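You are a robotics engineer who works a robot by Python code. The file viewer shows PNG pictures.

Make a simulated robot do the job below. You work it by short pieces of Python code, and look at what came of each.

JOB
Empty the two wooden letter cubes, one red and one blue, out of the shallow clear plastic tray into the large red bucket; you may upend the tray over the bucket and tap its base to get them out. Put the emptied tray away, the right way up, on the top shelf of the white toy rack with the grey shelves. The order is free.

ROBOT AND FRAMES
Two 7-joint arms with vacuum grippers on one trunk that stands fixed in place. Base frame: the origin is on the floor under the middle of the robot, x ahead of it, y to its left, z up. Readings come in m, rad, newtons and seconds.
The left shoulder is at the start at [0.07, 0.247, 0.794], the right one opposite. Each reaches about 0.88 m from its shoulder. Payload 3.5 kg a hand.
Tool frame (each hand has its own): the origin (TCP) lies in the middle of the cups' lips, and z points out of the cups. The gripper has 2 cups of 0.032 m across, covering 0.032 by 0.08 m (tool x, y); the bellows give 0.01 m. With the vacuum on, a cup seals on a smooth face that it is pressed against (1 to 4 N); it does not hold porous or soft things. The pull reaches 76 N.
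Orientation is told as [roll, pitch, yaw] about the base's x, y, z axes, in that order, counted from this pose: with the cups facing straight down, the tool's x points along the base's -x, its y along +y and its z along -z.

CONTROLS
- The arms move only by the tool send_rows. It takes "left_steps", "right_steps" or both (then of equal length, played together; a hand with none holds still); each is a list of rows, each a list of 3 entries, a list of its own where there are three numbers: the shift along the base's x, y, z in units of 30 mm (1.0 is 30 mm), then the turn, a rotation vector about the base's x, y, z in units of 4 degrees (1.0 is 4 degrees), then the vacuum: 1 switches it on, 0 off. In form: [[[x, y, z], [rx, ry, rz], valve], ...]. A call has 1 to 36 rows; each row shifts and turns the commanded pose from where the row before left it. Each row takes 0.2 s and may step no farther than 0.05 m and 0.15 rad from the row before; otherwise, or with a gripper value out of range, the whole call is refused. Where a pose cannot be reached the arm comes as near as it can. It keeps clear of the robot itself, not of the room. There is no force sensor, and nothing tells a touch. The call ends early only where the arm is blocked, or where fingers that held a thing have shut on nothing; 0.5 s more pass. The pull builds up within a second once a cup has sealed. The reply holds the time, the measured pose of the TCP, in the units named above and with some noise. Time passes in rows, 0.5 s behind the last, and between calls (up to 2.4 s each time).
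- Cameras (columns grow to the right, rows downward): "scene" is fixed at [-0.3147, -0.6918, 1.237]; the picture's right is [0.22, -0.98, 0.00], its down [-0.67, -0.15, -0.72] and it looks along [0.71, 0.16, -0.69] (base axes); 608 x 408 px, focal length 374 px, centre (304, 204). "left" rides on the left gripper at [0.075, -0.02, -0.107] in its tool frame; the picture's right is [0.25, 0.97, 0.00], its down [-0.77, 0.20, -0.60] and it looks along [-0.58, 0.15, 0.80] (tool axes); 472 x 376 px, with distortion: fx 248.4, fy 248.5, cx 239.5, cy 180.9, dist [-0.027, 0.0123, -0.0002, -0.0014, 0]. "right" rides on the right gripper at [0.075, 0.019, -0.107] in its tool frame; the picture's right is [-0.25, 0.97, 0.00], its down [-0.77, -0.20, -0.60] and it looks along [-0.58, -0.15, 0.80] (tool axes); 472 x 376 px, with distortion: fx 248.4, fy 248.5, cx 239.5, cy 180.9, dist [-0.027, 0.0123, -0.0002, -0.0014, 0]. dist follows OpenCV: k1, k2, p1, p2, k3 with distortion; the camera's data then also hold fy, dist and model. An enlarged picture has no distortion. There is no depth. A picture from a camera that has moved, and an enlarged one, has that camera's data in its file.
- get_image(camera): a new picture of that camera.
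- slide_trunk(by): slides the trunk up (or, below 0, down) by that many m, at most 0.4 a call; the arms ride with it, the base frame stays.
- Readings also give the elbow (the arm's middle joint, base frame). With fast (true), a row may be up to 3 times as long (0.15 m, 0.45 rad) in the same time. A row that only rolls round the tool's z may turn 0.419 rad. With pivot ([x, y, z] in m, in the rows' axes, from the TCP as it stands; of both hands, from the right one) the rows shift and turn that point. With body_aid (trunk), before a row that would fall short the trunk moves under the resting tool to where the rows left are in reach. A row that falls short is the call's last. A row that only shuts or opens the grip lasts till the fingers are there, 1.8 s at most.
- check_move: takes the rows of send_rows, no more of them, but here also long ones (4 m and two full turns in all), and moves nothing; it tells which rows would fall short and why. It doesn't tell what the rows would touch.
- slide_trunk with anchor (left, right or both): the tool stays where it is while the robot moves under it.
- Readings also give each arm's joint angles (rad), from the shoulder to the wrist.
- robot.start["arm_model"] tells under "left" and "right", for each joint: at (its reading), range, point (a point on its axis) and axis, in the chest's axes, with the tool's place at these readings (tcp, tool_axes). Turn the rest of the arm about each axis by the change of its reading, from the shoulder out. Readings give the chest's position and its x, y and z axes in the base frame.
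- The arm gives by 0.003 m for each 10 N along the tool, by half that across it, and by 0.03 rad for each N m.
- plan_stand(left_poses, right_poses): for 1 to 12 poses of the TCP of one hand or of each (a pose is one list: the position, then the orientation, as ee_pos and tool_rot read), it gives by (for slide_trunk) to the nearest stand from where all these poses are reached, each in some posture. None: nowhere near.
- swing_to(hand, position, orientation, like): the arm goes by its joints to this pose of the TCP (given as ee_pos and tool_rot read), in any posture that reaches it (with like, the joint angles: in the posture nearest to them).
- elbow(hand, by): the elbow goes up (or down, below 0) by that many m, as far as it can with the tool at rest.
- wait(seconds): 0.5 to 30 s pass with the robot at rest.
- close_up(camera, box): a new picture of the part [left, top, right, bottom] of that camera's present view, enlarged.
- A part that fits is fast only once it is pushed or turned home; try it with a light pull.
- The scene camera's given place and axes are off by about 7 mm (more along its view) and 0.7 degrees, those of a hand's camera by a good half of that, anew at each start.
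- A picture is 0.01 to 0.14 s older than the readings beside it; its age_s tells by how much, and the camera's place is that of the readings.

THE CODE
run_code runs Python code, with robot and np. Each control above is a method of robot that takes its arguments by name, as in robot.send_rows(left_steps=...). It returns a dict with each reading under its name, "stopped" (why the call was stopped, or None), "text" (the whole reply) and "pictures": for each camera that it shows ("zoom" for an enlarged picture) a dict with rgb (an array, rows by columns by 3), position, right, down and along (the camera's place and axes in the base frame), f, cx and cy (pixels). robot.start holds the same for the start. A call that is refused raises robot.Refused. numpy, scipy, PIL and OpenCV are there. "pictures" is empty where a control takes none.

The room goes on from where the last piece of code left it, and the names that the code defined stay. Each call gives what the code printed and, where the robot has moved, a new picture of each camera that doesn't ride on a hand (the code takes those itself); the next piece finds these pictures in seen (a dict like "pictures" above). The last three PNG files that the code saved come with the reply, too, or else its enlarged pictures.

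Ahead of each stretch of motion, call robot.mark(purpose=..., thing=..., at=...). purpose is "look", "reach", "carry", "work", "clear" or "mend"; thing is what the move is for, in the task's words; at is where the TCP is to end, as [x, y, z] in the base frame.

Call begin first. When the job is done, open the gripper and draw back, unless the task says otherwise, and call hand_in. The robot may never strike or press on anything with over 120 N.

Request:
begin()

```text
The code runs in /workdir/runs/start0.
time_s: 0.0
left_ee_pos: [0.5088, -0.0529, 0.8768]
left_tool_rot: [-0.001, 0.001, 0.0]
left_joint angles: [2.674, -0.278, 0.709, 1.18, 0.661, -1.396, 0.091]
left_elbow: [0.2445, 0.1291, 1.0862]
right_ee_pos: [0.4399, -0.4864, 0.8493]
right_tool_rot: [0.001, -0.002, -0.003]
right_joint angles: [2.902, 0.099, -0.637, 1.691, -0.171, -1.194, -0.482]
right_elbow: [0.1763, -0.3019, 1.1316]
trunk travel left (down, up): [-0.29, 0.55]
chest position: [-0.0, -0.0002, 0.7946]
chest axes: [[1.0, -0.0004, -0.0001], [0.0004, 1.0, 0.0002], [0.0001, -0.0002, 1.0]]
at 0 s; pictures: scene
```

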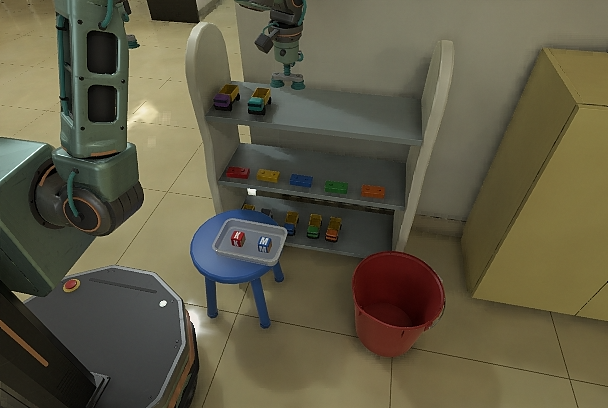

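```python
from PIL import Image
import json
print(robot.start.keys())
for k,v in robot.start.items():
    if k not in('pictures','text'): print(k,v)
def save(p,name,scale=1):
    im=Image.fromarray(p['rgb'])
    if scale!=1: im=im.resize((int(im.width*scale),int(im.height*scale)),Image.LANCZOS)
    im.save(name)
L=robot.get_image(camera='left'); R=robot.get_image(camera='right')
pl0=L['pictures']['left']; pr0=R['pictures']['right']
ps0=robot.start['pictures']['scene']
for p in (ps0,pl0,pr0): print({k:v for k,v in p.items() if k!='rgb'})
save(pl0,'l.png',2);save(pr0,'r.png',2);save(ps0,'s.png',2)
```

```text
dict_keys(['stopped', 'text', 'time_s', 'left_ee_pos', 'left_tool_rot', 'left_joint angles', 'left_elbow', 'right_ee_pos', 'right_tool_rot', 'right_joint angles', 'right_elbow', 'trunk travel left (down, up)', 'chest position', 'chest axes', 'pictures', 'arm_model'])
stopped None
time_s 0.0
left_ee_pos [0.5088, -0.0529, 0.8768]
left_tool_rot [-0.001, 0.001, 0.0]
left_joint angles [2.674, -0.278, 0.709, 1.18, 0.661, -1.396, 0.091]
left_elbow [0.2445, 0.1291, 1.0862]
right_ee_pos [0.4399, -0.4864, 0.8493]
right_tool_rot [0.001, -0.002, -0.003]
right_joint angles [2.902, 0.099, -0.637, 1.691, -0.171, -1.194, -0.482]
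right_elbow [0.1763, -0.3019, 1.1316]
trunk travel left (down, up) [-0.29, 0.55]
chest position [-0.0, -0.0002, 0.7946]
chest axes [[1.0, -0.0004, -0.0001], [0.0004, 1.0, 0.0002], [0.0001, -0.0002, 1.0]]
arm_model {'left': {'at': [2.67454, -0.27803, 0.70808, 1.18019, 0.66235, -1.39661, 0.09023], 'range': [[-1.15192, 2.96706], [-0.40143, 2.56563], [-2.56563, 2.56563], [0.03491, 2.51327], [-1.46608, 1.46608], [-2.00713, 2.00713], [-3.00197, 3.00197]], 'point': [[0.0699, 0.1743, 0.0001], [0.0699, 0.2469, 0.0], [0.1163, 0.2175, 0.0921], [0.2431, 0.1294, 0.2912], [0.4322, -0.0459, 0.2869], [0.5084, -0.0529, 0.2734], [0.5084, -0.0529, 0.2184]], 'axis': [[0.0, -1.0, 0.0002], [-0.893, 0.0001, 0.4501], [-0.4328, 0.2743, -0.8587], [0.6746, 0.7304, -0.1067], [0.1725, -0.0155, 0.9849], [-0.0906, -0.9959, 0.0002], [-0.0001, 0.0002, 1.0]], 'slides': [False, False, False, False, False, False, False], 'tcp': [0.5084, -0.0529, 0.0834], 'tool_axes': [[-1.0, 0.0005, -0.0001], [0.0005, 1.0, -0.0002], [0.0001, -0.0002, -1.0]]}, 'right': {'at': [2.90266, 0.10036, -0.63617, 1.69175, -0.17017, -1.19363, -0.48136], 'range': [[-1.15192, 2.96706], [-0.40143, 2.56563], [-2.56563, 2.56563], [0.03491, 2.51327], [-1.46608, 1.46608], [-2.00713, 2.00713], [-3.00197, 3.00197]], 'point': [[0.0699, -0.1741, 0.0001], [0.0699, -0.2466, 0.0001], [0.0951, -0.2573, 0.1037], [0.1778, -0.3006, 0.3378], [0.3758, -0.4531, 0.2738], [0.4398, -0.4866, 0.2452], [0.4398, -0.4866, 0.1902]], 'axis': [[0.0, -1.0, 0.0002], [0.9716, 0.0, -0.2366], [0.2354, -0.1, 0.9668], [0.5963, 0.8003, -0.0624], [-0.3262, 0.1705, -0.9298], [-0.4635, -0.8861, 0.0001], [0.0002, -0.0002, -1.0]], 'slides': [False, False, False, False, False, False, False], 'tcp': [0.4398, -0.4866, 0.0552], 'tool_axes': [[-1.0, 0.0005, -0.0002], [0.0005, 1.0, -0.0002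], [0.0002, -0.0002, -1.0]]}}
{'position': array([-0.3147, -0.6918,  1.237 ]), 'right': array([ 0.2186, -0.9758,  0.    ]), 'down': array([-0.6734, -0.1508, -0.7237]), 'along': array([ 0.7062,  0.1582, -0.6901]), 'f': 374.1, 'cx': 304.0, 'cy': 204.0, 'age_s': 0.026}
{'position': array([ 0.4327, -0.0744,  0.9852]), 'right': array([-2.541e-01,  9.672e-01,  3.000e-04]), 'down': array([0.7708, 0.2023, 0.604 ]), 'along': array([ 0.5842,  0.1537, -0.7969]), 'f': 248.4, 'cx': 239.5, 'cy': 180.9, 'fy': 248.5, 'dist': array([-0.027 ,  0.0123, -0.0002, -0.0014,  0.    ]), 'model': 'radial', 'age_s': 0.023}
{'position': array([ 0.3648, -0.4661,  0.956 ]), 'right': array([ 0.2544,  0.9671, -0.0011]), 'down': array([ 0.7714, -0.2022,  0.6034]), 'along': array([ 0.5833, -0.1544, -0.7975]), 'f': 248.4, 'cx': 239.5, 'cy': 180.9, 'fy': 248.5, 'dist': array([-0.027 ,  0.0123, -0.0002, -0.0014,  0.    ]), 'model': 'radial', 'age_s': 0.05}
at 0 s; pictures: l.png, r.png, s.png
```

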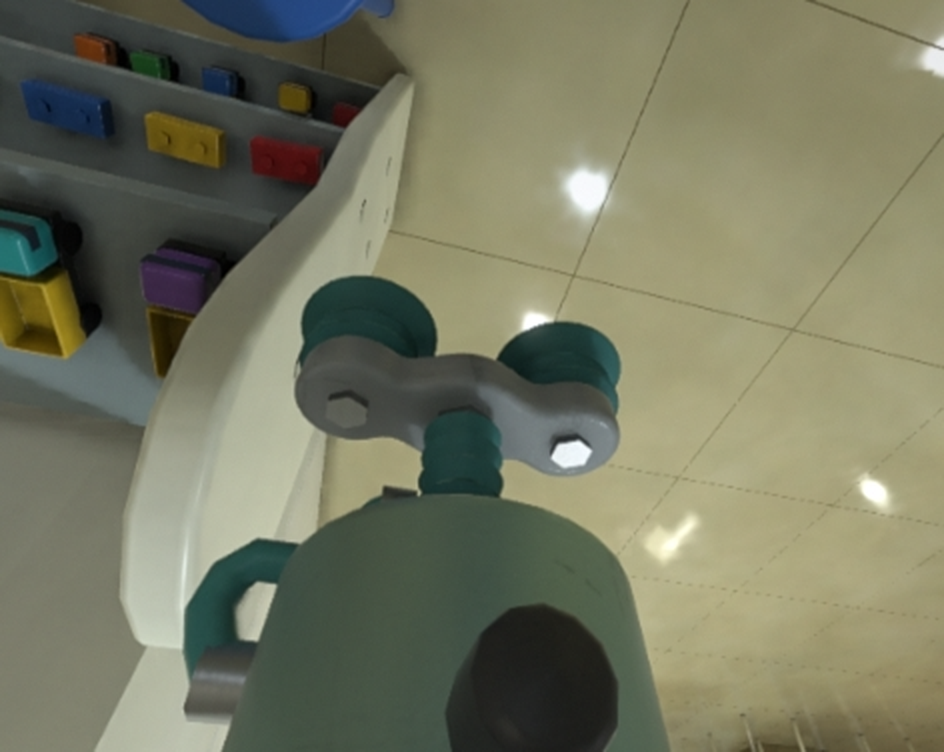

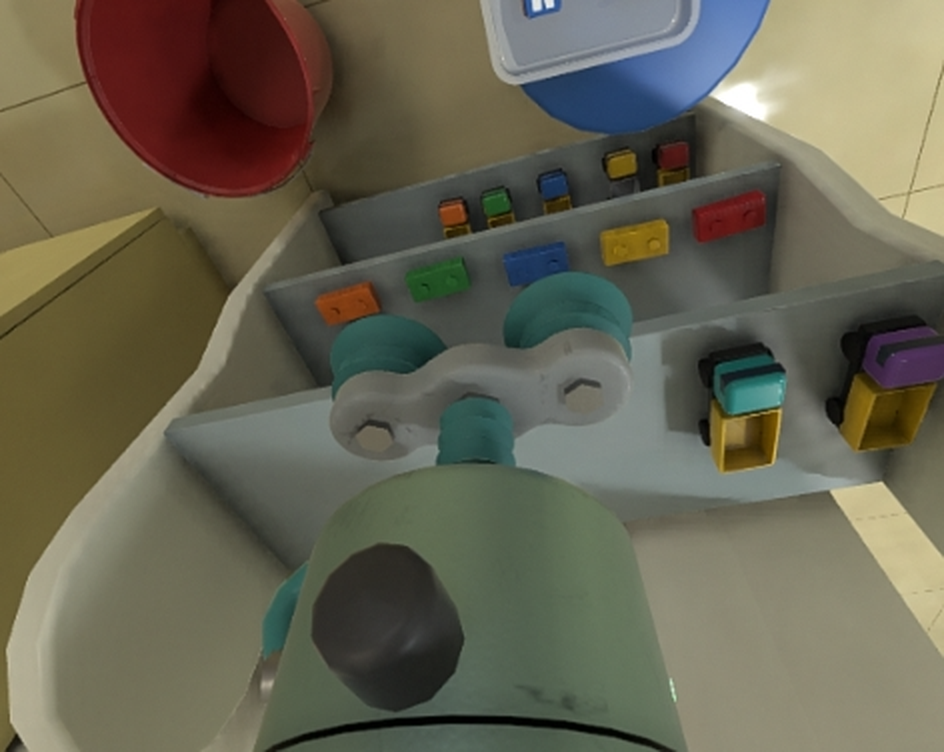

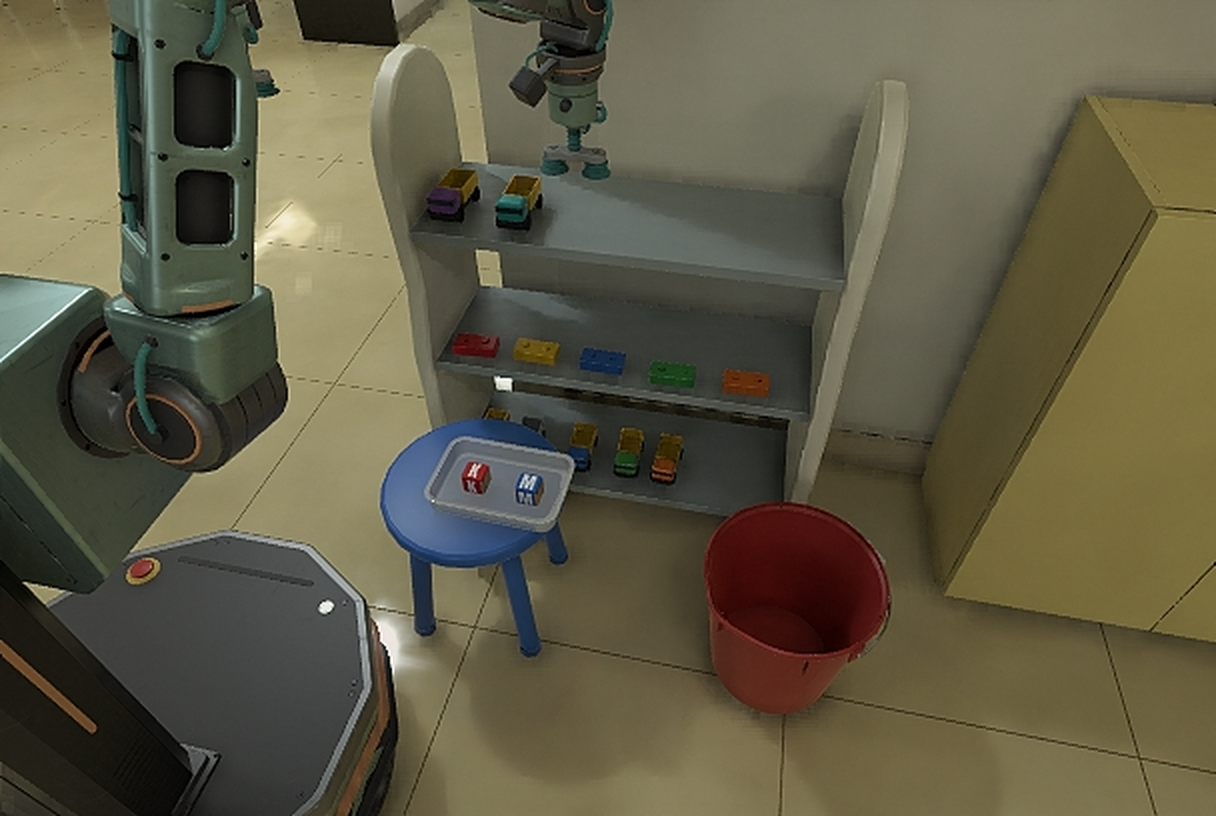

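```python
def zoom(cam,box,name):
    r=robot.close_up(camera=cam,box=box); p=r['pictures']['zoom']; save(p,name)
    print(name,p['rgb'].shape,{k:v for k,v in p.items() if k!='rgb'}); return p
z1=zoom('scene',[200,200,302,280],'z1.png')
z2=zoom('right',[225,0,395,90],'z2.png')
z3=zoom('scene',[335,235,465,370],'z3.png')
```

```text
z1.png (408, 608, 3) {'position': array([-0.3147, -0.6918,  1.237 ]), 'right': array([ 0.2186, -0.9758,  0.    ]), 'down': array([-0.6734, -0.1508, -0.7237]), 'along': array([ 0.7062,  0.1582, -0.6901]), 'f': 1908.0, 'cx': 574.3, 'cy': 20.4, 'age_s': 0.026}
z2.png (376, 472, 3) {'position': array([ 0.3648, -0.4661,  0.956 ]), 'right': array([ 0.2544,  0.9671, -0.0011]), 'down': array([ 0.7714, -0.2022,  0.6034]), 'along': array([ 0.5833, -0.1544, -0.7975]), 'f': 678.3, 'cx': 39.4, 'cy': 546.2, 'age_s': 0.05}
z3.png (408, 608, 3) {'position': array([-0.3147, -0.6918,  1.237 ]), 'right': array([ 0.2186, -0.9758,  0.    ]), 'down': array([-0.6734, -0.1508, -0.7237]), 'along': array([ 0.7062,  0.1582, -0.6901]), 'f': 1130.6, 'cx': 13.9, 'cy': -93.7, 'age_s': 0.026}
at 0 s; pictures: z1.png, z2.png, z3.png
```

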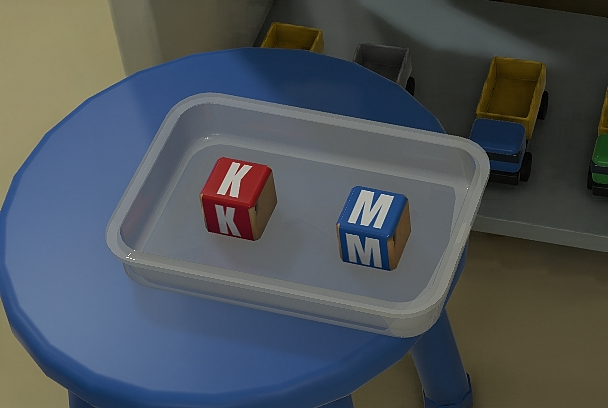

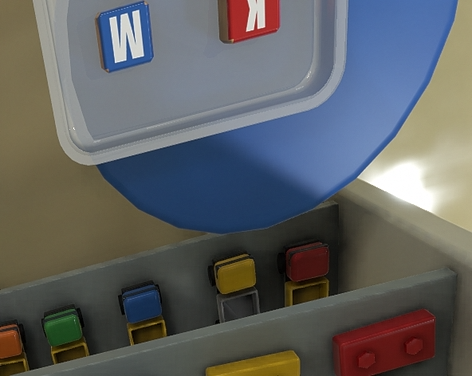

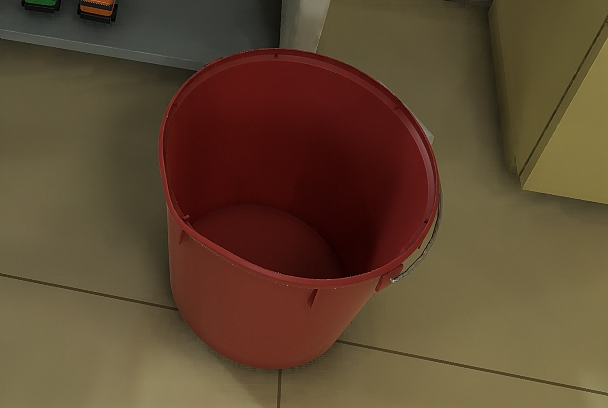

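```python
import cv2
from scipy.spatial.transform import Rotation as Rot
def ray(p,u,v):
    if 'dist' in p:
        K=np.array([[p['f'],0,p['cx']],[0,p['fy'],p['cy']],[0,0,1.]])
        x,y=cv2.undistortPoints(np.array([[[u,v]]],float),K,np.array(p['dist']))[0,0]
    else: x=(u-p['cx'])/p['f']; y=(v-p['cy'])/p['f']
    d=x*np.array(p['right'])+y*np.array(p['down'])+np.array(p['along'])
    return np.array(p['position']),d/np.linalg.norm(d)
def tri(*obs):
    A=np.zeros((3,3));b=np.zeros(3);rs=[ray(*o) for o in obs]
    for o,d in rs:
        M=np.eye(3)-np.outer(d,d);A+=M;b+=M@o
    X=np.linalg.solve(A,b)
    return X.round(4),[round(float(np.linalg.norm(np.cross(X-o,d))),4) for o,d in rs]
def onz(p,u,v,z):
    o,d=ray(p,u,v); return (o+d*(z-o[2])/d[2]).round(4)
def proj(p,X):
    X=np.atleast_2d(X)-p['position']; c=np.stack([X@p['right'],X@p['down'],X@p['along']],1)
    if 'dist' in p:
        K=np.array([[p['f'],0,p['cx']],[0,p['fy'],p['cy']],[0,0,1.]])
        return cv2.projectPoints(c,np.zeros(3),np.zeros(3),K,np.array(p['dist']))[0][:,0]
    return np.stack([p['cx']+p['f']*c[:,0]/c[:,2],p['cy']+p['f']*c[:,1]/c[:,2]],1)
print('blue top',tri((z1,372,210),(z2,126,36)))
print('red top',tri((z1,236,180),(z2,254,8)))
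print('tray far right corner',tri((z1,485,148),(z2,72,158)))
print('tray far left corner',tri((z1,188,97),(z2,337,92)))
print('orange brick',tri((ps0,373.5,189.5),(pr0,173.5,152)))
print('red brick',tri((ps0,238,170.5),(pr0,365,108.5)))
print('top shelf front right',tri((ps0,422,140),(pr0,83,216)))
print('top shelf front left',tri((ps0,206,116),(pr0,471,135)))
z4=zoom('scene',[180,10,330,140],'z4.png')
z5=zoom('scene',[320,30,470,160],'z5.png')
z6=zoom('right',[20,0,180,120],'z6.png')
```

```text
blue top (array([ 0.3817, -0.4113,  0.3753]), [0.0015, 0.0015])
red top (array([ 0.3886, -0.3244,  0.3731]), [0.0007, 0.0007])
tray far right corner (array([ 0.4436, -0.464 ,  0.3759]), [0.002, 0.002])
tray far left corner (array([ 0.4521, -0.2687,  0.3685]), [0.0007, 0.0007])
orange brick (array([ 0.6299, -0.7093,  0.4232]), [0.0051, 0.0051])
red brick (array([ 0.6288, -0.2479,  0.4264]), [0.0017, 0.0017])
top shelf front right (array([ 0.6001, -0.8171,  0.6492]), [0.0055, 0.0055])
top shelf front left (array([ 0.5986, -0.187 ,  0.6457]), [0.0047, 0.0047])
z4.png (408, 608, 3) {'position': array([-0.3147, -0.6918,  1.237 ]), 'right': array([ 0.2186, -0.9758,  0.    ]), 'down': array([-0.6734, -0.1508, -0.7237]), 'along': array([ 0.7062,  0.1582, -0.6901]), 'f': 1174.1, 'cx': 457.8, 'cy': 608.9, 'age_s': 0.026}
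z5.png (408, 608, 3) {'position': array([-0.3147, -0.6918,  1.237 ]), 'right': array([ 0.2186, -0.9758,  0.    ]), 'down': array([-0.6734, -0.1508, -0.7237]), 'along': array([ 0.7062,  0.1582, -0.6901]), 'f': 1174.1, 'cx': 18.4, 'cy': 546.1, 'age_s': 0.026}
z6.png (376, 472, 3) {'position': array([ 0.3648, -0.4661,  0.956 ]), 'right': array([ 0.2544,  0.9671, -0.0011]), 'down': array([ 0.7714, -0.2022,  0.6034]), 'along': array([ 0.5833, -0.1544, -0.7975]), 'f': 723.1, 'cx': 645.4, 'cy': 543.3, 'age_s': 0.05}
at 0 s; pictures: z4.png, z5.png, z6.png
```

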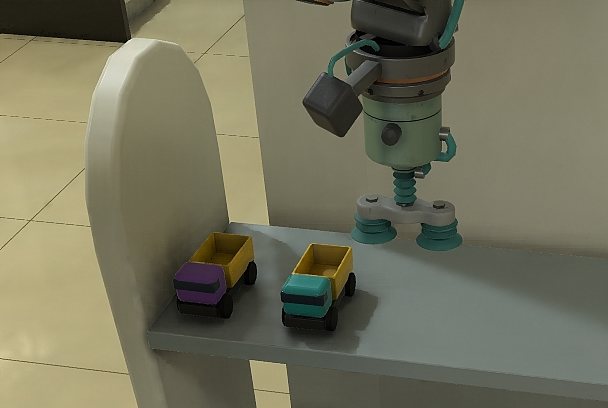

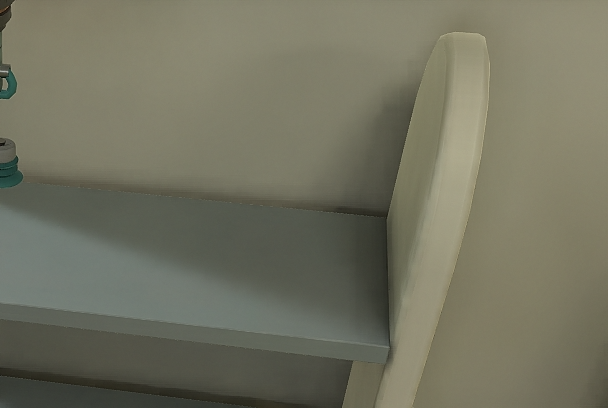

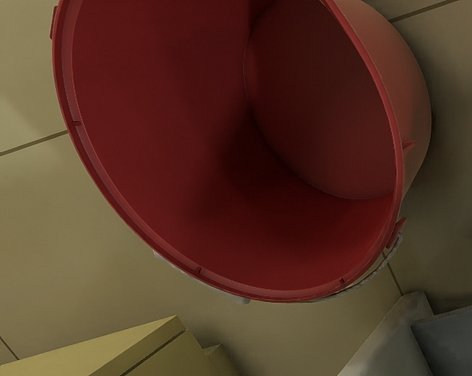

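```python
from scipy.optimize import least_squares
rim3=[(160,150),(172,100),(205,65),(280,48),(340,62),(400,98),(430,145),(440,200),(425,240),(380,275),(320,287),(260,275),(200,240),(170,200)]
rim6=[(55,60),(68,130),(100,190),(150,248),(200,283),(260,301),(330,297),(380,258),(402,195),(398,130),(375,70),(340,10)]
def res(x):
    r=[]
    for p,pts in((z3,rim3),(z6,rim6)):
        for u,v in pts:
            o,d=ray(p,u,v);X=o+d*(x[2]-o[2])/d[2]; r.append(np.hypot(*(X[:2]-x[:2]))-x[3])
    return r
s=least_squares(res,[.4,-.8,.28,.14]);print(s.x,np.round(s.fun,3))
for z in (0.372,):
  for n,uv in dict(fl=(215,93),fr=(470,138),rf=(489,165),rn=(442,305),nr=(405,318),nl=(130,259),ln=(107,232),lf=(176,107)).items(): print(n,onz(z1,*uv,z))
for n,uv in dict(a=(218,156),b=(272,166),c=(256,203),d=(200,194),e=(353,185),f=(408,197),g=(393,236),h=(337,225)).items(): print(n,onz(z1,*uv,0.374))
for uv in [(387,217),(388,346),(20,181),(0,303)]: print(onz(z5,*uv,0.648))
for uv in [(230,222),(149,331),(335,328),(355,292)]: print(onz(z4,*uv,0.648))
print('cups',proj(z4,[[0.4399,-0.4864+.024,0.8493],[0.4399,-0.4864-.024,0.8493]]))
z7=zoom('scene',[222,220,282,262],'z7.png')
z8=zoom('right',[235,0,355,60],'z8.png')
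```

```text
[ 0.37398077 -0.82320217  0.27549391  0.13732788] [-0.005 -0.003  0.002  0.004  0.005  0.008  0.005  0.005  0.003  0.001
  0.    -0.001 -0.    -0.001 -0.003 -0.003 -0.005 -0.005 -0.004 -0.006
 -0.004 -0.002 -0.     0.002  0.002  0.006]
fl [ 0.456  -0.2865  0.372 ]
fr [ 0.4538 -0.4537  0.372 ]
rf [ 0.4347 -0.4707  0.372 ]
rn [ 0.3254 -0.4714  0.372 ]
nr [ 0.312  -0.4534  0.372 ]
nl [ 0.3181 -0.2856  0.372 ]
ln [ 0.3343 -0.2646  0.372 ]
lf [ 0.4391 -0.267   0.372 ]
a [ 0.404  -0.3081  0.374 ]
b [ 0.4034 -0.3429  0.374 ]
c [ 0.3732 -0.3434  0.374 ]
d [ 0.3726 -0.3083  0.374 ]
e [ 0.3995 -0.3955  0.374 ]
f [ 0.3975 -0.4304  0.374 ]
g [ 0.3666 -0.4303  0.374 ]
h [ 0.3674 -0.3957  0.374 ]
[ 0.8501 -0.8198  0.648 ]
[ 0.61   -0.8199  0.648 ]
[ 0.8453 -0.4337  0.648 ]
[ 0.6035 -0.4686  0.648 ]
[ 0.8404 -0.1737  0.648 ]
[ 0.6027 -0.1803  0.648 ]
[ 0.6474 -0.3542  0.648 ]
[ 0.7196 -0.3533  0.648 ]
cups [[375.1624888  241.03819481]
 [440.73035402 247.91900694]]
z7.png (408, 608, 3) {'position': array([-0.3147, -0.6918,  1.237 ]), 'right': array([ 0.2186, -0.9758,  0.    ]), 'down': array([-0.6734, -0.1508, -0.7237]), 'along': array([ 0.7062,  0.1582, -0.6901]), 'f': 3634.2, 'cx': 809.1, 'cy': -155.4, 'age_s': 0.026}
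z8.png (376, 472, 3) {'position': array([ 0.3648, -0.4661,  0.956 ]), 'right': array([ 0.2544,  0.9671, -0.0011]), 'down': array([ 0.7714, -0.2022,  0.6034]), 'along': array([ 0.5833, -0.1544, -0.7975]), 'f': 961.9, 'cx': 17.0, 'cy': 774.6, 'age_s': 0.05}
at 0 s; pictures: z7.png, z8.png
```

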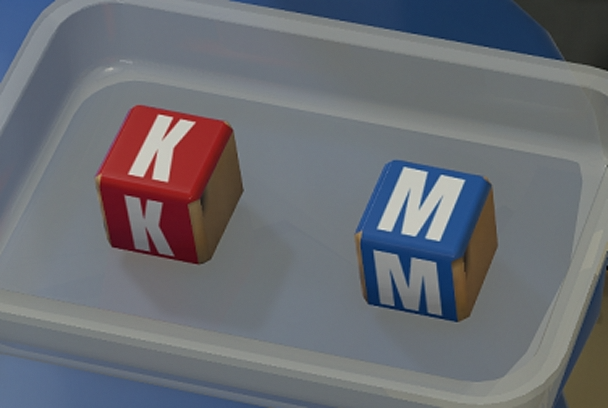

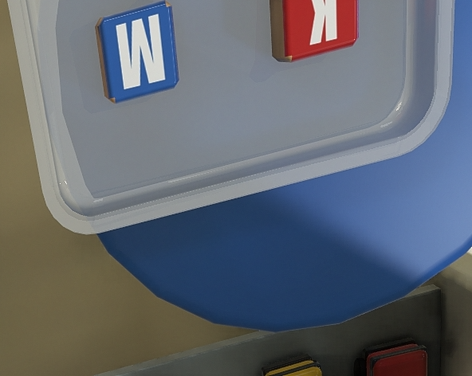

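```python
R0=Rot.from_matrix(np.diag([-1.,1,-1]))
def E(r,p,y): return Rot.from_euler('xyz',[r,p,y],degrees=True)
def rows_from(poses,valve):
    out=[]
    for i,((p0,r0),(p1,r1)) in enumerate(zip(poses[:-1],poses[1:])):
        v=valve[i] if hasattr(valve,'__len__') else valve
        out.append([list(map(float,(np.array(p1)-p0)/0.03)),list(map(float,np.degrees((r1*r0.inv()).as_rotvec())/4)),int(v)])
    return out
def pose(r): return np.array(r['right_ee_pos']),Rot.from_euler('xyz',r['right_tool_rot'])
def pourR(g,az,t): return Rot.from_euler('z',az,degrees=True)*Rot.from_euler('y',-t,degrees=True)*E(0,0,g)
cur=robot.start
print('cabinet',onz(ps0,473,298,0),onz(ps0,607,320,0),onz(ps0,461,238,0))
for g in (90,-90):
  for az in (-60,):
    P=[pose(cur),(np.array([.385,-.369,.46]),E(0,0,g)),(np.array([.385,-.369,.338]),E(0,0,g)),(np.array([.385,-.369,.42]),E(0,0,g)),
     (np.array([.374,-.823,.42]),pourR(g,az,10)),(np.array([.374,-.823,.42]),pourR(g,az,60)),(np.array([.374,-.823,.45]),pourR(g,az,100)),(np.array([.374,-.823,.49]),pourR(g,az,125)),(np.array([.374,-.823,.52]),pourR(g,az,140)),
     (np.array([.40,-.75,.65]),pourR(g,az/2,60)),(np.array([.5,-.62,.72]),E(0,0,g)),(np.array([.72,-.59,.70]),E(0,0,g)),(np.array([.72,-.59,.65]),E(0,0,g))]
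    r=robot.check_move(right_steps=rows_from(P,0)); print(g,az,r)
print((pourR(90,-60,125)*R0).as_matrix())
```

```text
cabinet [ 0.5872 -1.1465  0.    ] [ 0.5976 -1.6101  0.    ] [ 0.891  -1.1255  0.    ]
90 -60 {'stopped': None, 'text': 'right hand would fall short: row 10, 11, 12 (row 10: joint 6 at its end (1 is at the shoulder); short by 0.11 m and 0.733 rad; no clear posture reaches the last pose from here; it does with the tool turned by [-0.367, -0.367, 0.0] rad about the base axes; with body_aid the robot looks for a place from which the rows are in reach)', 'right hand would fall short': 'row 10, 11, 12 (row 10: joint 6 at its end (1 is at the shoulder); short by 0.11 m and 0.733 rad; no clear posture reaches the last pose from here; it does with the tool turned by [-0.367, -0.367, 0.0] rad about the base axes; with body_aid the robot looks for a place from which the rows are in reach)', 'pictures': {}}
-90 -60 {'stopped': None, 'text': "right hand would fall short: row 9, 10, 11, 12 (row 9: the arm would meet the robot's body; short by 0.005 m and 0.052 rad; no clear posture reaches the last pose from here; with body_aid the robot looks for a place from which the rows are in reach)", 'right hand would fall short': "row 9, 10, 11, 12 (row 9: the arm would meet the robot's body; short by 0.005 m and 0.052 rad; no clear posture reaches the last pose from here; with body_aid the robot looks for a place from which the rows are in reach)", 'pictures': {}}
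[[-8.66025404e-01  2.86788218e-01  4.09576022e-01]
 [-5.00000000e-01 -4.96731765e-01 -7.09406480e-01]
 [-1.94289029e-16 -8.19152044e-01  5.73576436e-01]]
at 0 s; pictures: scene
```

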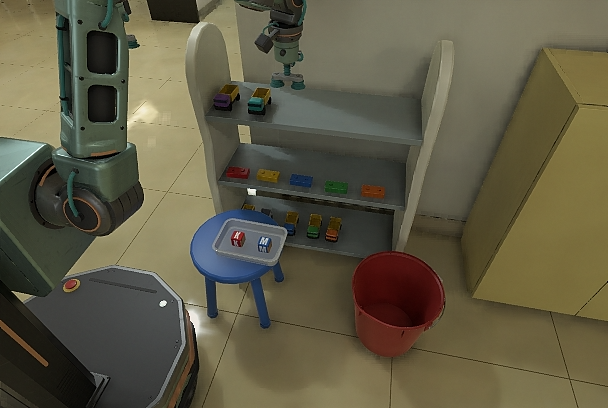

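```python
AM=robot.start['arm_model']['right']
at=np.array(AM['at']);PT=np.array(AM['point']);AX=np.array(AM['axis']);RG=np.array(AM['range'])
def fk(q,chest=0.7946):
    R=np.eye(3);t=np.zeros(3);pts=[]
    for i in range(7):
        pts.append(R@PT[i]+t)
        Ri=Rot.from_rotvec(AX[i]/np.linalg.norm(AX[i])*(q[i]-at[i])).as_matrix()
        t=t+R@(PT[i]-Ri@PT[i]);R=R@Ri
    off=np.array([0,0,chest])
    return R@np.array(AM['tcp'])+t+off,R@np.array(AM['tool_axes']).T,np.array(pts)+off
print([round(float(np.linalg.norm(PT[i+1]-PT[i])),3) for i in range(6)],np.linalg.norm(PT[3]-PT[1]),np.linalg.norm(PT[5]-PT[3]))
for x,y in [(.66,-.47),(.675,-.48),(.685,-.48),(.69,-.49),(.70,-.49),(.71,-.49),(.68,-.52),(.68,-.55)]:
    r=robot.plan_stand(right_poses=[[x,y,.65,0,0,1.571],[x,y,.69,0,0,1.571]])
    P=[pose(cur),(np.array([.5,-.48,.72]),E(0,0,90)),(np.array([x,y,.69]),E(0,0,90)),(np.array([x,y,.65]),E(0,0,90))]
    print(x,y,r['text'],'|',robot.check_move(right_steps=rows_from(P,0))['text'])
```

```text
[0.073, 0.107, 0.252, 0.258, 0.078, 0.055] 0.35860800325703834 0.3343871409010819
0.66 -0.47 by: 0.0 | every row is in reach
0.675 -0.48 by: 0.0 | every row is in reach
0.685 -0.48 by: None | every row is in reach
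0.69 -0.49 by: None | every row is in reach
0.7 -0.49 by: None | every row is in reach
0.71 -0.49 by: None | every row is in reach
0.68 -0.52 by: None | every row is in reach
0.68 -0.55 by: None | every row is in reach
at 0 s; pictures: scene
```

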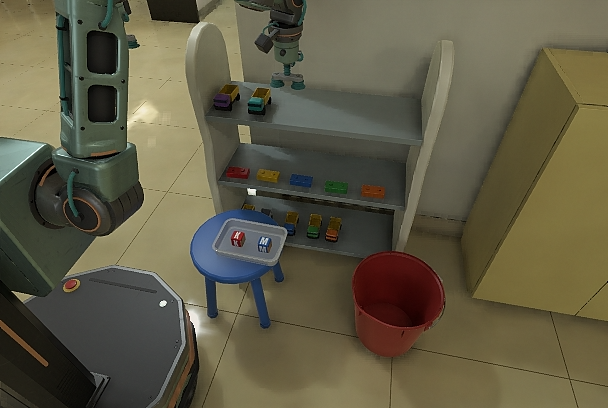

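```python
A=np.array
for g in (90,-90):
  for az in (-30,-45,-60,-75):
   for tm in (125,138):
    P=[pose(cur),(A([.385,-.369,.46]),E(0,0,g)),(A([.385,-.369,.338]),E(0,0,g)),(A([.385,-.369,.41]),E(0,0,g)),
     (A([.374,-.823,.43]),pourR(g,az,15)),(A([.374,-.823,.43]),pourR(g,az,60)),(A([.374,-.823,.45]),pourR(g,az,100)),(A([.374,-.823,.49+(tm-125)*.002]),pourR(g,az,tm)),
     (A([.374,-.81,.50]),pourR(g,az,90)),(A([.385,-.73,.56]),pourR(g,az*.7,40)),(A([.44,-.58,.69]),E(0,0,g)),(A([.69,-.50,.69]),E(0,0,g)),(A([.69,-.50,.65]),E(0,0,g))]
    r=robot.check_move(right_steps=rows_from(P,0)); print(g,az,tm,r['text'])
```

```text
90 -30 125 right hand would fall short: row 10, 11, 12 (row 10: joint 6 at its end (1 is at the shoulder); short by 0.166 m and 0.628 rad; another posture of the arm reaches the last pose; with body_aid the robot looks for a place from which the rows are in reach)
90 -30 138 right hand would fall short: row 10, 11, 12 (row 10: joint 6 at its end (1 is at the shoulder); short by 0.165 m and 0.628 rad; another posture of the arm reaches the last pose; with body_aid the robot looks for a place from which the rows are in reach)
90 -45 125 every row is in reach
90 -45 138 every row is in reach
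90 -60 125 every row is in reach
90 -60 138 every row is in reach
90 -75 125 every row is in reach
90 -75 138 every row is in reach
-90 -30 125 right hand would fall short: row 9, 10, 11, 12 (row 9: the arm would meet the robot's body; short by 0.036 m and 0.314 rad; another posture of the arm reaches the last pose; with body_aid the robot looks for a place from which the rows are in reach)
-90 -30 138 right hand would fall short: row 9, 10, 11, 12 (row 9: the arm would meet the robot's body; short by 0.035 m and 0.314 rad; another posture of the arm reaches the last pose; with body_aid the robot looks for a place from which the rows are in reach)
-90 -45 125 every row is in reach
-90 -45 138 every row is in reach
-90 -60 125 every row is in reach
-90 -60 138 every row is in reach
-90 -75 125 every row is in reach
-90 -75 138 every row is in reach
at 0 s; pictures: scene
```

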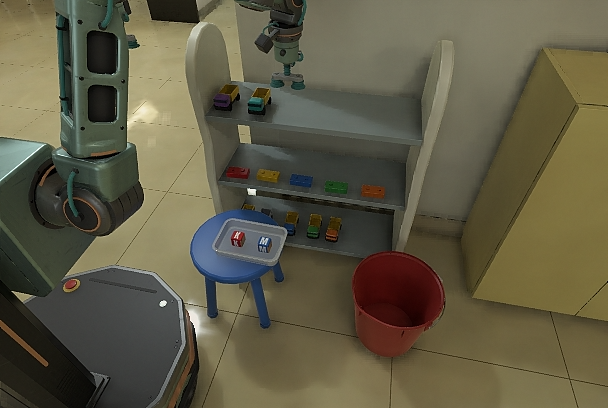

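```python
from scipy.interpolate import PchipInterpolator
def path(W,Rf,vmax=0.042,wmax=0.125,ramp=2.0,nmin=2):
    # W: rows [x,y,z,*angles]; Rf(*angles)->rotation
    W=np.array(W,float)
    d=[max(np.linalg.norm(b[:3]-a[:3])/vmax,(Rf(*b[3:])*Rf(*a[3:]).inv()).magnitude()/wmax,1e-3) for a,b in zip(W[:-1],W[1:])]
    s=np.r_[0,np.cumsum(d)];f=PchipInterpolator(s,W)
    ss=np.linspace(0,s[-1],300);Q=f(ss)
    dd=[max(np.linalg.norm(b[:3]-a[:3])/vmax,(Rf(*b[3:])*Rf(*a[3:]).inv()).magnitude()/wmax,1e-9) for a,b in zip(Q[:-1],Q[1:])]
    c=np.r_[0,np.cumsum(dd)];n=max(nmin,int(np.ceil(c[-1]+ramp)))
    tm=np.arange(n)+.5;v=np.minimum(1,np.minimum(tm,n-tm)/ramp);u=np.r_[0,np.cumsum(v)];u=u/u[-1]*c[-1]
    return [(q[:3],Rf(*q[3:])) for q in f(np.interp(u,c,ss))]
def show(r):
    print({k:r[k] for k in ('stopped','time_s','right_ee_pos','right_tool_rot','right_joint angles','right_elbow','chest position') if k in r})
G=-90
p0,r0=pose(cur)
P=path([[*p0,0,0,0],[.392,-.382,.56,0,0,G*.8],[.385,-.369,.425,0,0,G]],E)
P[0]=(p0,r0)
rows=rows_from(P,0);print(len(rows),robot.check_move(right_steps=rows)['text'])
robot.mark(purpose='reach',thing='shallow clear plastic tray',at=[.385,-.369,.338])
cur=robot.send_rows(right_steps=rows);show(cur)
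pr1=robot.get_image(camera='right')['pictures']['right'];save(pr1,'r.png',2)
z9=zoom('scene',[200,190,302,280],'z9.png')
```

```text
16 every row is in reach
{'stopped': None, 'time_s': 3.7, 'right_ee_pos': [0.3851, -0.3695, 0.4247], 'right_tool_rot': [-0.004, 0.004, -1.568], 'right_joint angles': [2.145, 0.354, -0.166, 2.15, 0.045, 0.038, 1.182], 'right_elbow': [0.3668, -0.3754, 0.9482], 'chest position': [-0.0, -0.0002, 0.7946]}
z9.png (408, 608, 3) {'position': array([-0.3147, -0.6918,  1.237 ]), 'right': array([ 0.2186, -0.9758,  0.    ]), 'down': array([-0.6734, -0.1508, -0.7237]), 'along': array([ 0.7062,  0.1582, -0.6901]), 'f': 1696.0, 'cx': 544.3, 'cy': 63.5, 'age_s': 0.036}
at 4 s; pictures: scene, r.png, z9.png
```

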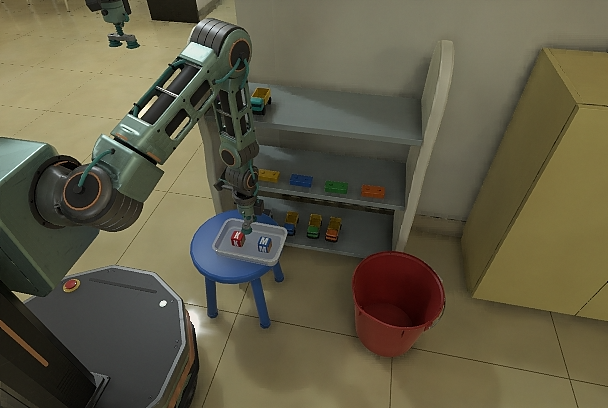

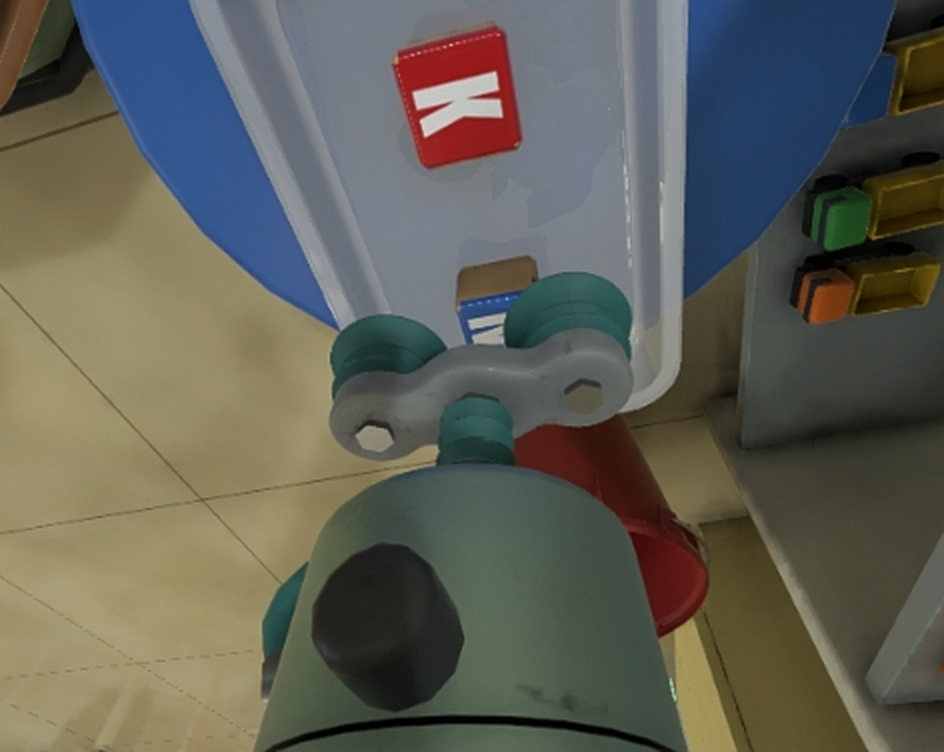

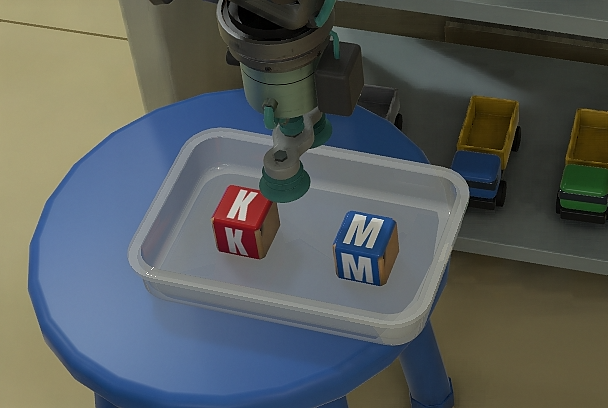

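```python
za=zoom('right',[160,0,340,180],'za.png')
zb=zoom('scene',[226,228,250,250],'zb.png')
print('cups in scene',proj(z9,[[.3851-.024,-.3695,.4247],[.3851+.024,-.3695,.4247]]))
```

```text
za.png (376, 472, 3) {'position': array([ 0.4037, -0.2933,  0.5303]), 'right': array([ 0.9683, -0.2495, -0.0078]), 'down': array([-0.1947, -0.7746,  0.6018]), 'along': array([-0.1562, -0.5812, -0.7986]), 'f': 512.4, 'cx': 213.3, 'cy': 378.1, 'age_s': 0.026}
zb.png (408, 608, 3) {'position': array([-0.3147, -0.6918,  1.237 ]), 'right': array([ 0.2186, -0.9758,  0.    ]), 'down': array([-0.6734, -0.1508, -0.7237]), 'along': array([ 0.7062,  0.1582, -0.6901]), 'f': 5985.8, 'cx': 1360.0, 'cy': -356.0, 'age_s': 0.036}
cups in scene [[284.5267372  194.61675417]
 [308.22086072 141.8292795 ]]
at 4 s; pictures: za.png, zb.png
```

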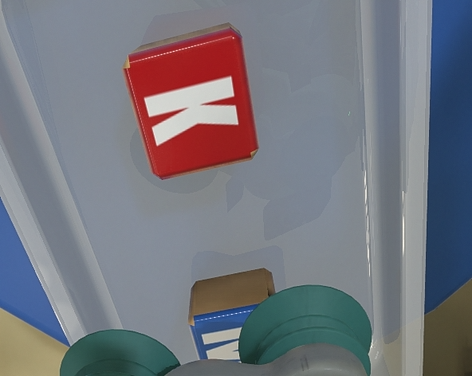

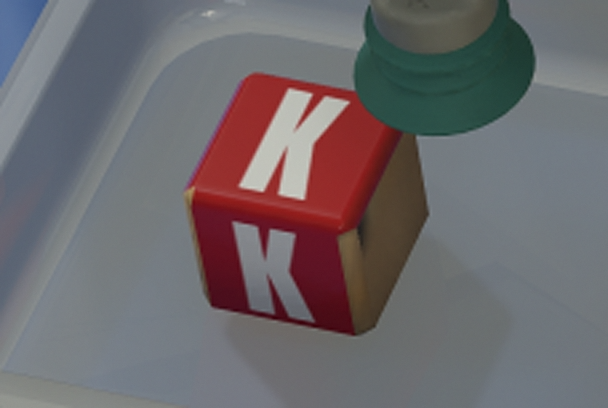

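```python
c=proj(zb,[[.3851-.024,-.3695,.4247]])[0];off=c-A([445,77]);print(c,off)
for a,b in [((289,88),(231,76)),((350,100),(238,124)),((239,188),(145,97)),((304,200),(157,145))]:
    print(tri((zb,*(A(a)+off)),(za,*b)),tri((zb,*a),(za,*b)))
print('hand-hand',tri((z8,337,38),(za,231,76)),tri((z8,310,44),(za,238,124)))
print('hand cups',proj(za,[[.3851-.024,-.3695,.4247],[.3851+.024,-.3695,.4247],[.3851+.024,-.3695+.016,.4247],[.3851+.04,-.3695,.4247]]))
for z in (.365,.37):
  print(z,'red',[onz(za,*uv,z-.002)[:2] for uv in[(125,66),(238,33),(258,152),(158,178)]])
  print('blue top edge',onz(za,192,318,z-.002),'bottom',onz(za,195,281,z-.035),onz(za,267,268,z-.035))
  print('rim',[onz(pr1,u/2,v/2,z)[:2] for u,v in[(190,0),(333,320),(688,0),(682,350),(630,411)]])
  print('floor',[onz(pr1,u/2,v/2,z-.035)[:2] for u,v in[(290,20),(385,310),(615,20),(625,260)]])
# cube height
Xt=onz(zb,*(A([200,200])+off),.365);o,d=ray(zb,*(A([213,306])+off));t=((Xt[:2]-o[:2])@d[:2])/(d[:2]@d[:2]);print(Xt,o+t*d)
```

```text
[443.16580399 106.75864807] [-1.83419601 29.75864807]
(array([ 0.4034, -0.3142,  0.3612]), [0.0016, 0.0016]) (array([ 0.4041, -0.3142,  0.3687]), [0.0027, 0.0027])
(array([ 0.4027, -0.3269,  0.3614]), [0.0018, 0.0018]) (array([ 0.4035, -0.3267,  0.3684]), [0.003, 0.003])
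(array([ 0.3776, -0.3133,  0.3605]), [0.0016, 0.0016]) (array([ 0.3791, -0.3132,  0.3673]), [0.0024, 0.0024])
(array([ 0.3771, -0.3266,  0.3608]), [0.0017, 0.0017]) (array([ 0.3786, -0.3263,  0.3672]), [0.0027, 0.0027])
hand-hand (array([ 0.402 , -0.3131,  0.3575]), [0.0005, 0.0005]) (array([ 0.4011, -0.3262,  0.3573]), [0.0006, 0.0006])
hand cups [[132.18643559 392.37521461]
 [313.81172754 355.7356955 ]
 [304.4358749  300.37933765]
 [379.18458018 342.54794032]]
0.365 red [array([ 0.3743, -0.3028]), array([ 0.4067, -0.3032]), array([ 0.4059, -0.3343]), array([ 0.3738, -0.3341])]
blue top edge [ 0.3703 -0.3857  0.363 ] bottom [ 0.3699 -0.3867  0.33  ] [ 0.4009 -0.3884  0.33  ]
rim [array([ 0.326 , -0.2751]), array([ 0.3208, -0.3797]), array([ 0.457 , -0.3087]), array([ 0.4536, -0.428 ]), array([ 0.4305, -0.4571])]
floor [array([ 0.339 , -0.2846]), array([ 0.3294, -0.3989]), array([ 0.4445, -0.3116]), array([ 0.4405, -0.4007])]
0.37 red [array([ 0.3752, -0.3026]), array([ 0.4066, -0.3029]), array([ 0.4059, -0.3331]), array([ 0.3747, -0.3329])]
blue top edge [ 0.3713 -0.383   0.368 ] bottom [ 0.3708 -0.3844  0.335 ] [ 0.401 -0.386  0.335]
rim [array([ 0.3283, -0.2757]), array([ 0.3233, -0.3771]), array([ 0.4554, -0.3082]), array([ 0.4521, -0.424 ]), array([ 0.4296, -0.4521])]
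floor [array([ 0.3406, -0.2848]), array([ 0.3312, -0.3962]), array([ 0.4435, -0.3112]), array([ 0.4395, -0.398 ])]
[ 0.3705 -0.3104  0.365 ] [ 0.36968515 -0.3089434   0.33401057]
at 4 s; pictures: none, as the robot has not moved
```

```python
p0,r0=pose(cur)
P=path([[*p0,0,0,G],[.387,-.3625,.385,0,0,-92],[.387,-.3625,.332,0,0,-92]],E,vmax=.025)
P[0]=(A([.385,-.369,.425]),E(0,0,G))
P+= [(A([.387,-.3625,.326]),E(0,0,-92)),(A([.387,-.3625,.322]),E(0,0,-92))]
rows=rows_from(P,[0]*(len(P)-3)+[1,1]);print(len(rows))
robot.mark(purpose='reach',thing='shallow clear plastic tray',at=[.387,-.3625,.322])
cur=robot.send_rows(right_steps=rows);print(cur['text'])
pr2=robot.get_image(camera='right')['pictures']['right'];save(pr2,'r.png',2)
zc=zoom('scene',[200,190,302,280],'zc.png')
```

```text
8
time_s: 5.8
left_ee_pos: [0.5068, -0.0505, 0.8784]
left_tool_rot: [-0.004, -0.004, 0.0]
left_joint angles: [2.672, -0.278, 0.71, 1.182, 0.663, -1.393, 0.091]
left_elbow: [0.2453, 0.132, 1.0841]
right_ee_pos: [0.3884, -0.3632, 0.3407]
right_tool_rot: [-0.016, -0.021, -1.602]
right_joint angles: [1.868, 0.344, -0.072, 1.974, 0.052, 0.11, 1.258]
right_elbow: [0.4007, -0.3691, 0.8632]
right joints allow a turn about the tool's z of: [1.92, -4.712]
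trunk travel left (down, up): [-0.29, 0.55]
chest position: [-0.0032, 0.0026, 0.7934]
chest axes: [[1.0, -0.0001, 0.0033], [0.0001, 1.0, -0.0034], [-0.0033, 0.0034, 1.0]]
zc.png (408, 608, 3) {'position': array([-0.3147, -0.6918,  1.237 ]), 'right': array([ 0.2186, -0.9758,  0.    ]), 'down': array([-0.6734, -0.1508, -0.7237]), 'along': array([ 0.7062,  0.1582, -0.6901]), 'f': 1696.0, 'cx': 544.3, 'cy': 63.5, 'age_s': 0.034}
at 6 s; pictures: scene, r.png, zc.png
```

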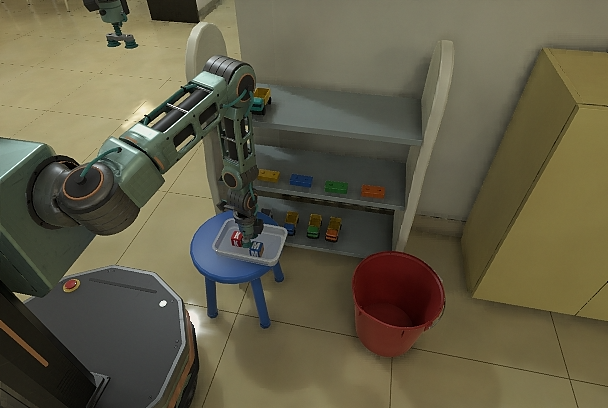

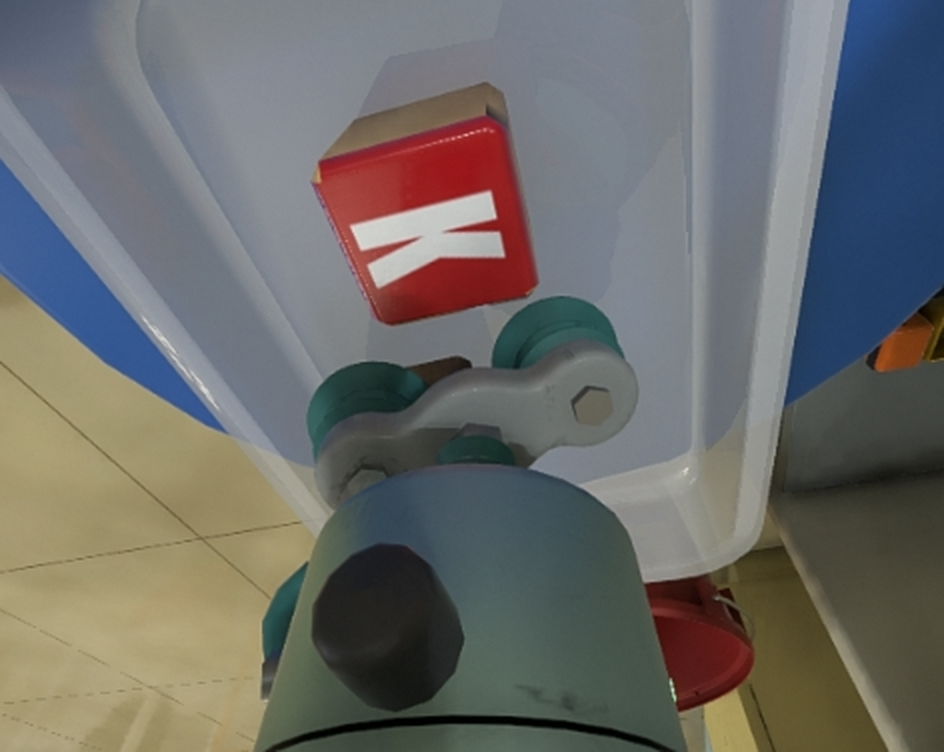

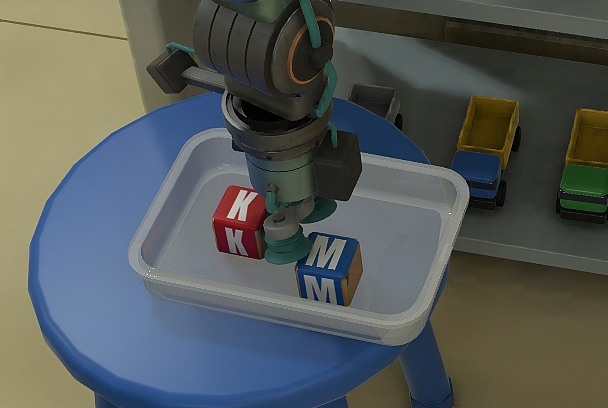

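```python
zd=zoom('scene',[228,222,276,262],'zd.png')
ze=zoom('right',[140,130,340,270],'ze.png')
offn=off/zb['f']
def sc(p,u,v,z): return onz(p,*(A([u,v])+offn*p['f']),z)
print('blue now',[sc(zc,*uv,.359) for uv in [(313,233),(360,238),(347,276),(297,267),(328,252)]])
print('blue before',[sc(z9,*uv,.359) for uv in [(347,211),(396,220),(382,256),(333,246),(364,232)]])
print('red',sc(zc,242,205,.36),sc(z9,242,205,.36))
```

```text
zd.png (408, 608, 3) {'position': array([-0.3147, -0.6918,  1.237 ]), 'right': array([ 0.2186, -0.9758,  0.    ]), 'down': array([-0.6734, -0.1508, -0.7237]), 'along': array([ 0.7062,  0.1582, -0.6901]), 'f': 3815.9, 'cx': 834.4, 'cy': -183.6, 'age_s': 0.034}
ze.png (376, 472, 3) {'position': array([ 0.4097, -0.2855,  0.4459]), 'right': array([ 0.9587, -0.2843, -0.0095]), 'down': array([-0.2165, -0.7513,  0.6235]), 'along': array([-0.1844, -0.5956, -0.7818]), 'f': 582.1, 'cx': 234.1, 'cy': 142.9, 'age_s': 0.025}
blue now [array([ 0.3795, -0.3757,  0.359 ]), array([ 0.3822, -0.408 ,  0.359 ]), array([ 0.3491, -0.4093,  0.359 ]), array([ 0.3491, -0.3747,  0.359 ]), array([ 0.3659, -0.3907,  0.359 ])]
blue before [array([ 0.4033, -0.3922,  0.359 ]), array([ 0.4029, -0.4272,  0.359 ]), array([ 0.3705, -0.427 ,  0.359 ]), array([ 0.3716, -0.3924,  0.359 ]), array([ 0.3879, -0.4091,  0.359 ])]
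red [ 0.392  -0.3207  0.36  ] [ 0.392  -0.3207  0.36  ]
at 6 s; pictures: zd.png, ze.png
```

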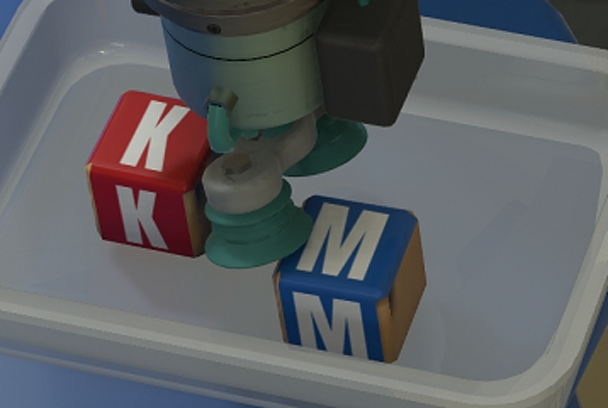

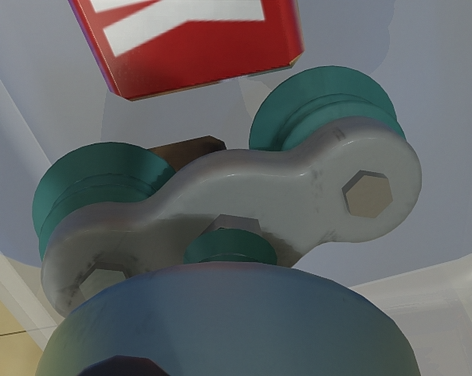

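```python
P=path([[.387,-.3625,.322,0,0,-92],[.387,-.3625,.364,0,0,-92],[.3785,-.3555,.378,0,0,-102]],E,vmax=.022,wmax=.1,ramp=1.5)
rows=rows_from(P,0);print(len(rows))
robot.mark(purpose='mend',thing='shallow clear plastic tray',at=[.3785,-.3555,.378])
cur=robot.send_rows(right_steps=rows);show(cur)
pr3=robot.get_image(camera='right')['pictures']['right'];save(pr3,'r.png',2)
zf=zoom('scene',[228,222,276,262],'zf.png')
zg=zoom('right',[140,40,340,230],'zg.png')
```

```text
6
{'stopped': None, 'time_s': 7.3, 'right_ee_pos': [0.3781, -0.3564, 0.3786], 'right_tool_rot': [0.001, 0.002, -1.782], 'right_joint angles': [1.997, 0.377, -0.08, 2.105, 0.079, 0.14, 1.414], 'right_elbow': [0.3853, -0.3796, 0.9046], 'chest position': [-0.0011, -0.0005, 0.794]}
zf.png (408, 608, 3) {'position': array([-0.3147, -0.6918,  1.237 ]), 'right': array([ 0.2186, -0.9758,  0.    ]), 'down': array([-0.6734, -0.1508, -0.7237]), 'along': array([ 0.7062,  0.1582, -0.6901]), 'f': 3815.9, 'cx': 834.4, 'cy': -183.6, 'age_s': 0.021}
zg.png (376, 472, 3) {'position': array([ 0.4115, -0.2855,  0.4862]), 'right': array([ 0.8941, -0.4478,  0.0026]), 'down': array([-0.3585, -0.7124,  0.6033]), 'along': array([-0.2683, -0.5404, -0.7975]), 'f': 487.3, 'cx': 234.3, 'cy': 279.3, 'age_s': 0.045}
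at 7 s; pictures: scene, r.png, zf.png, zg.png
```

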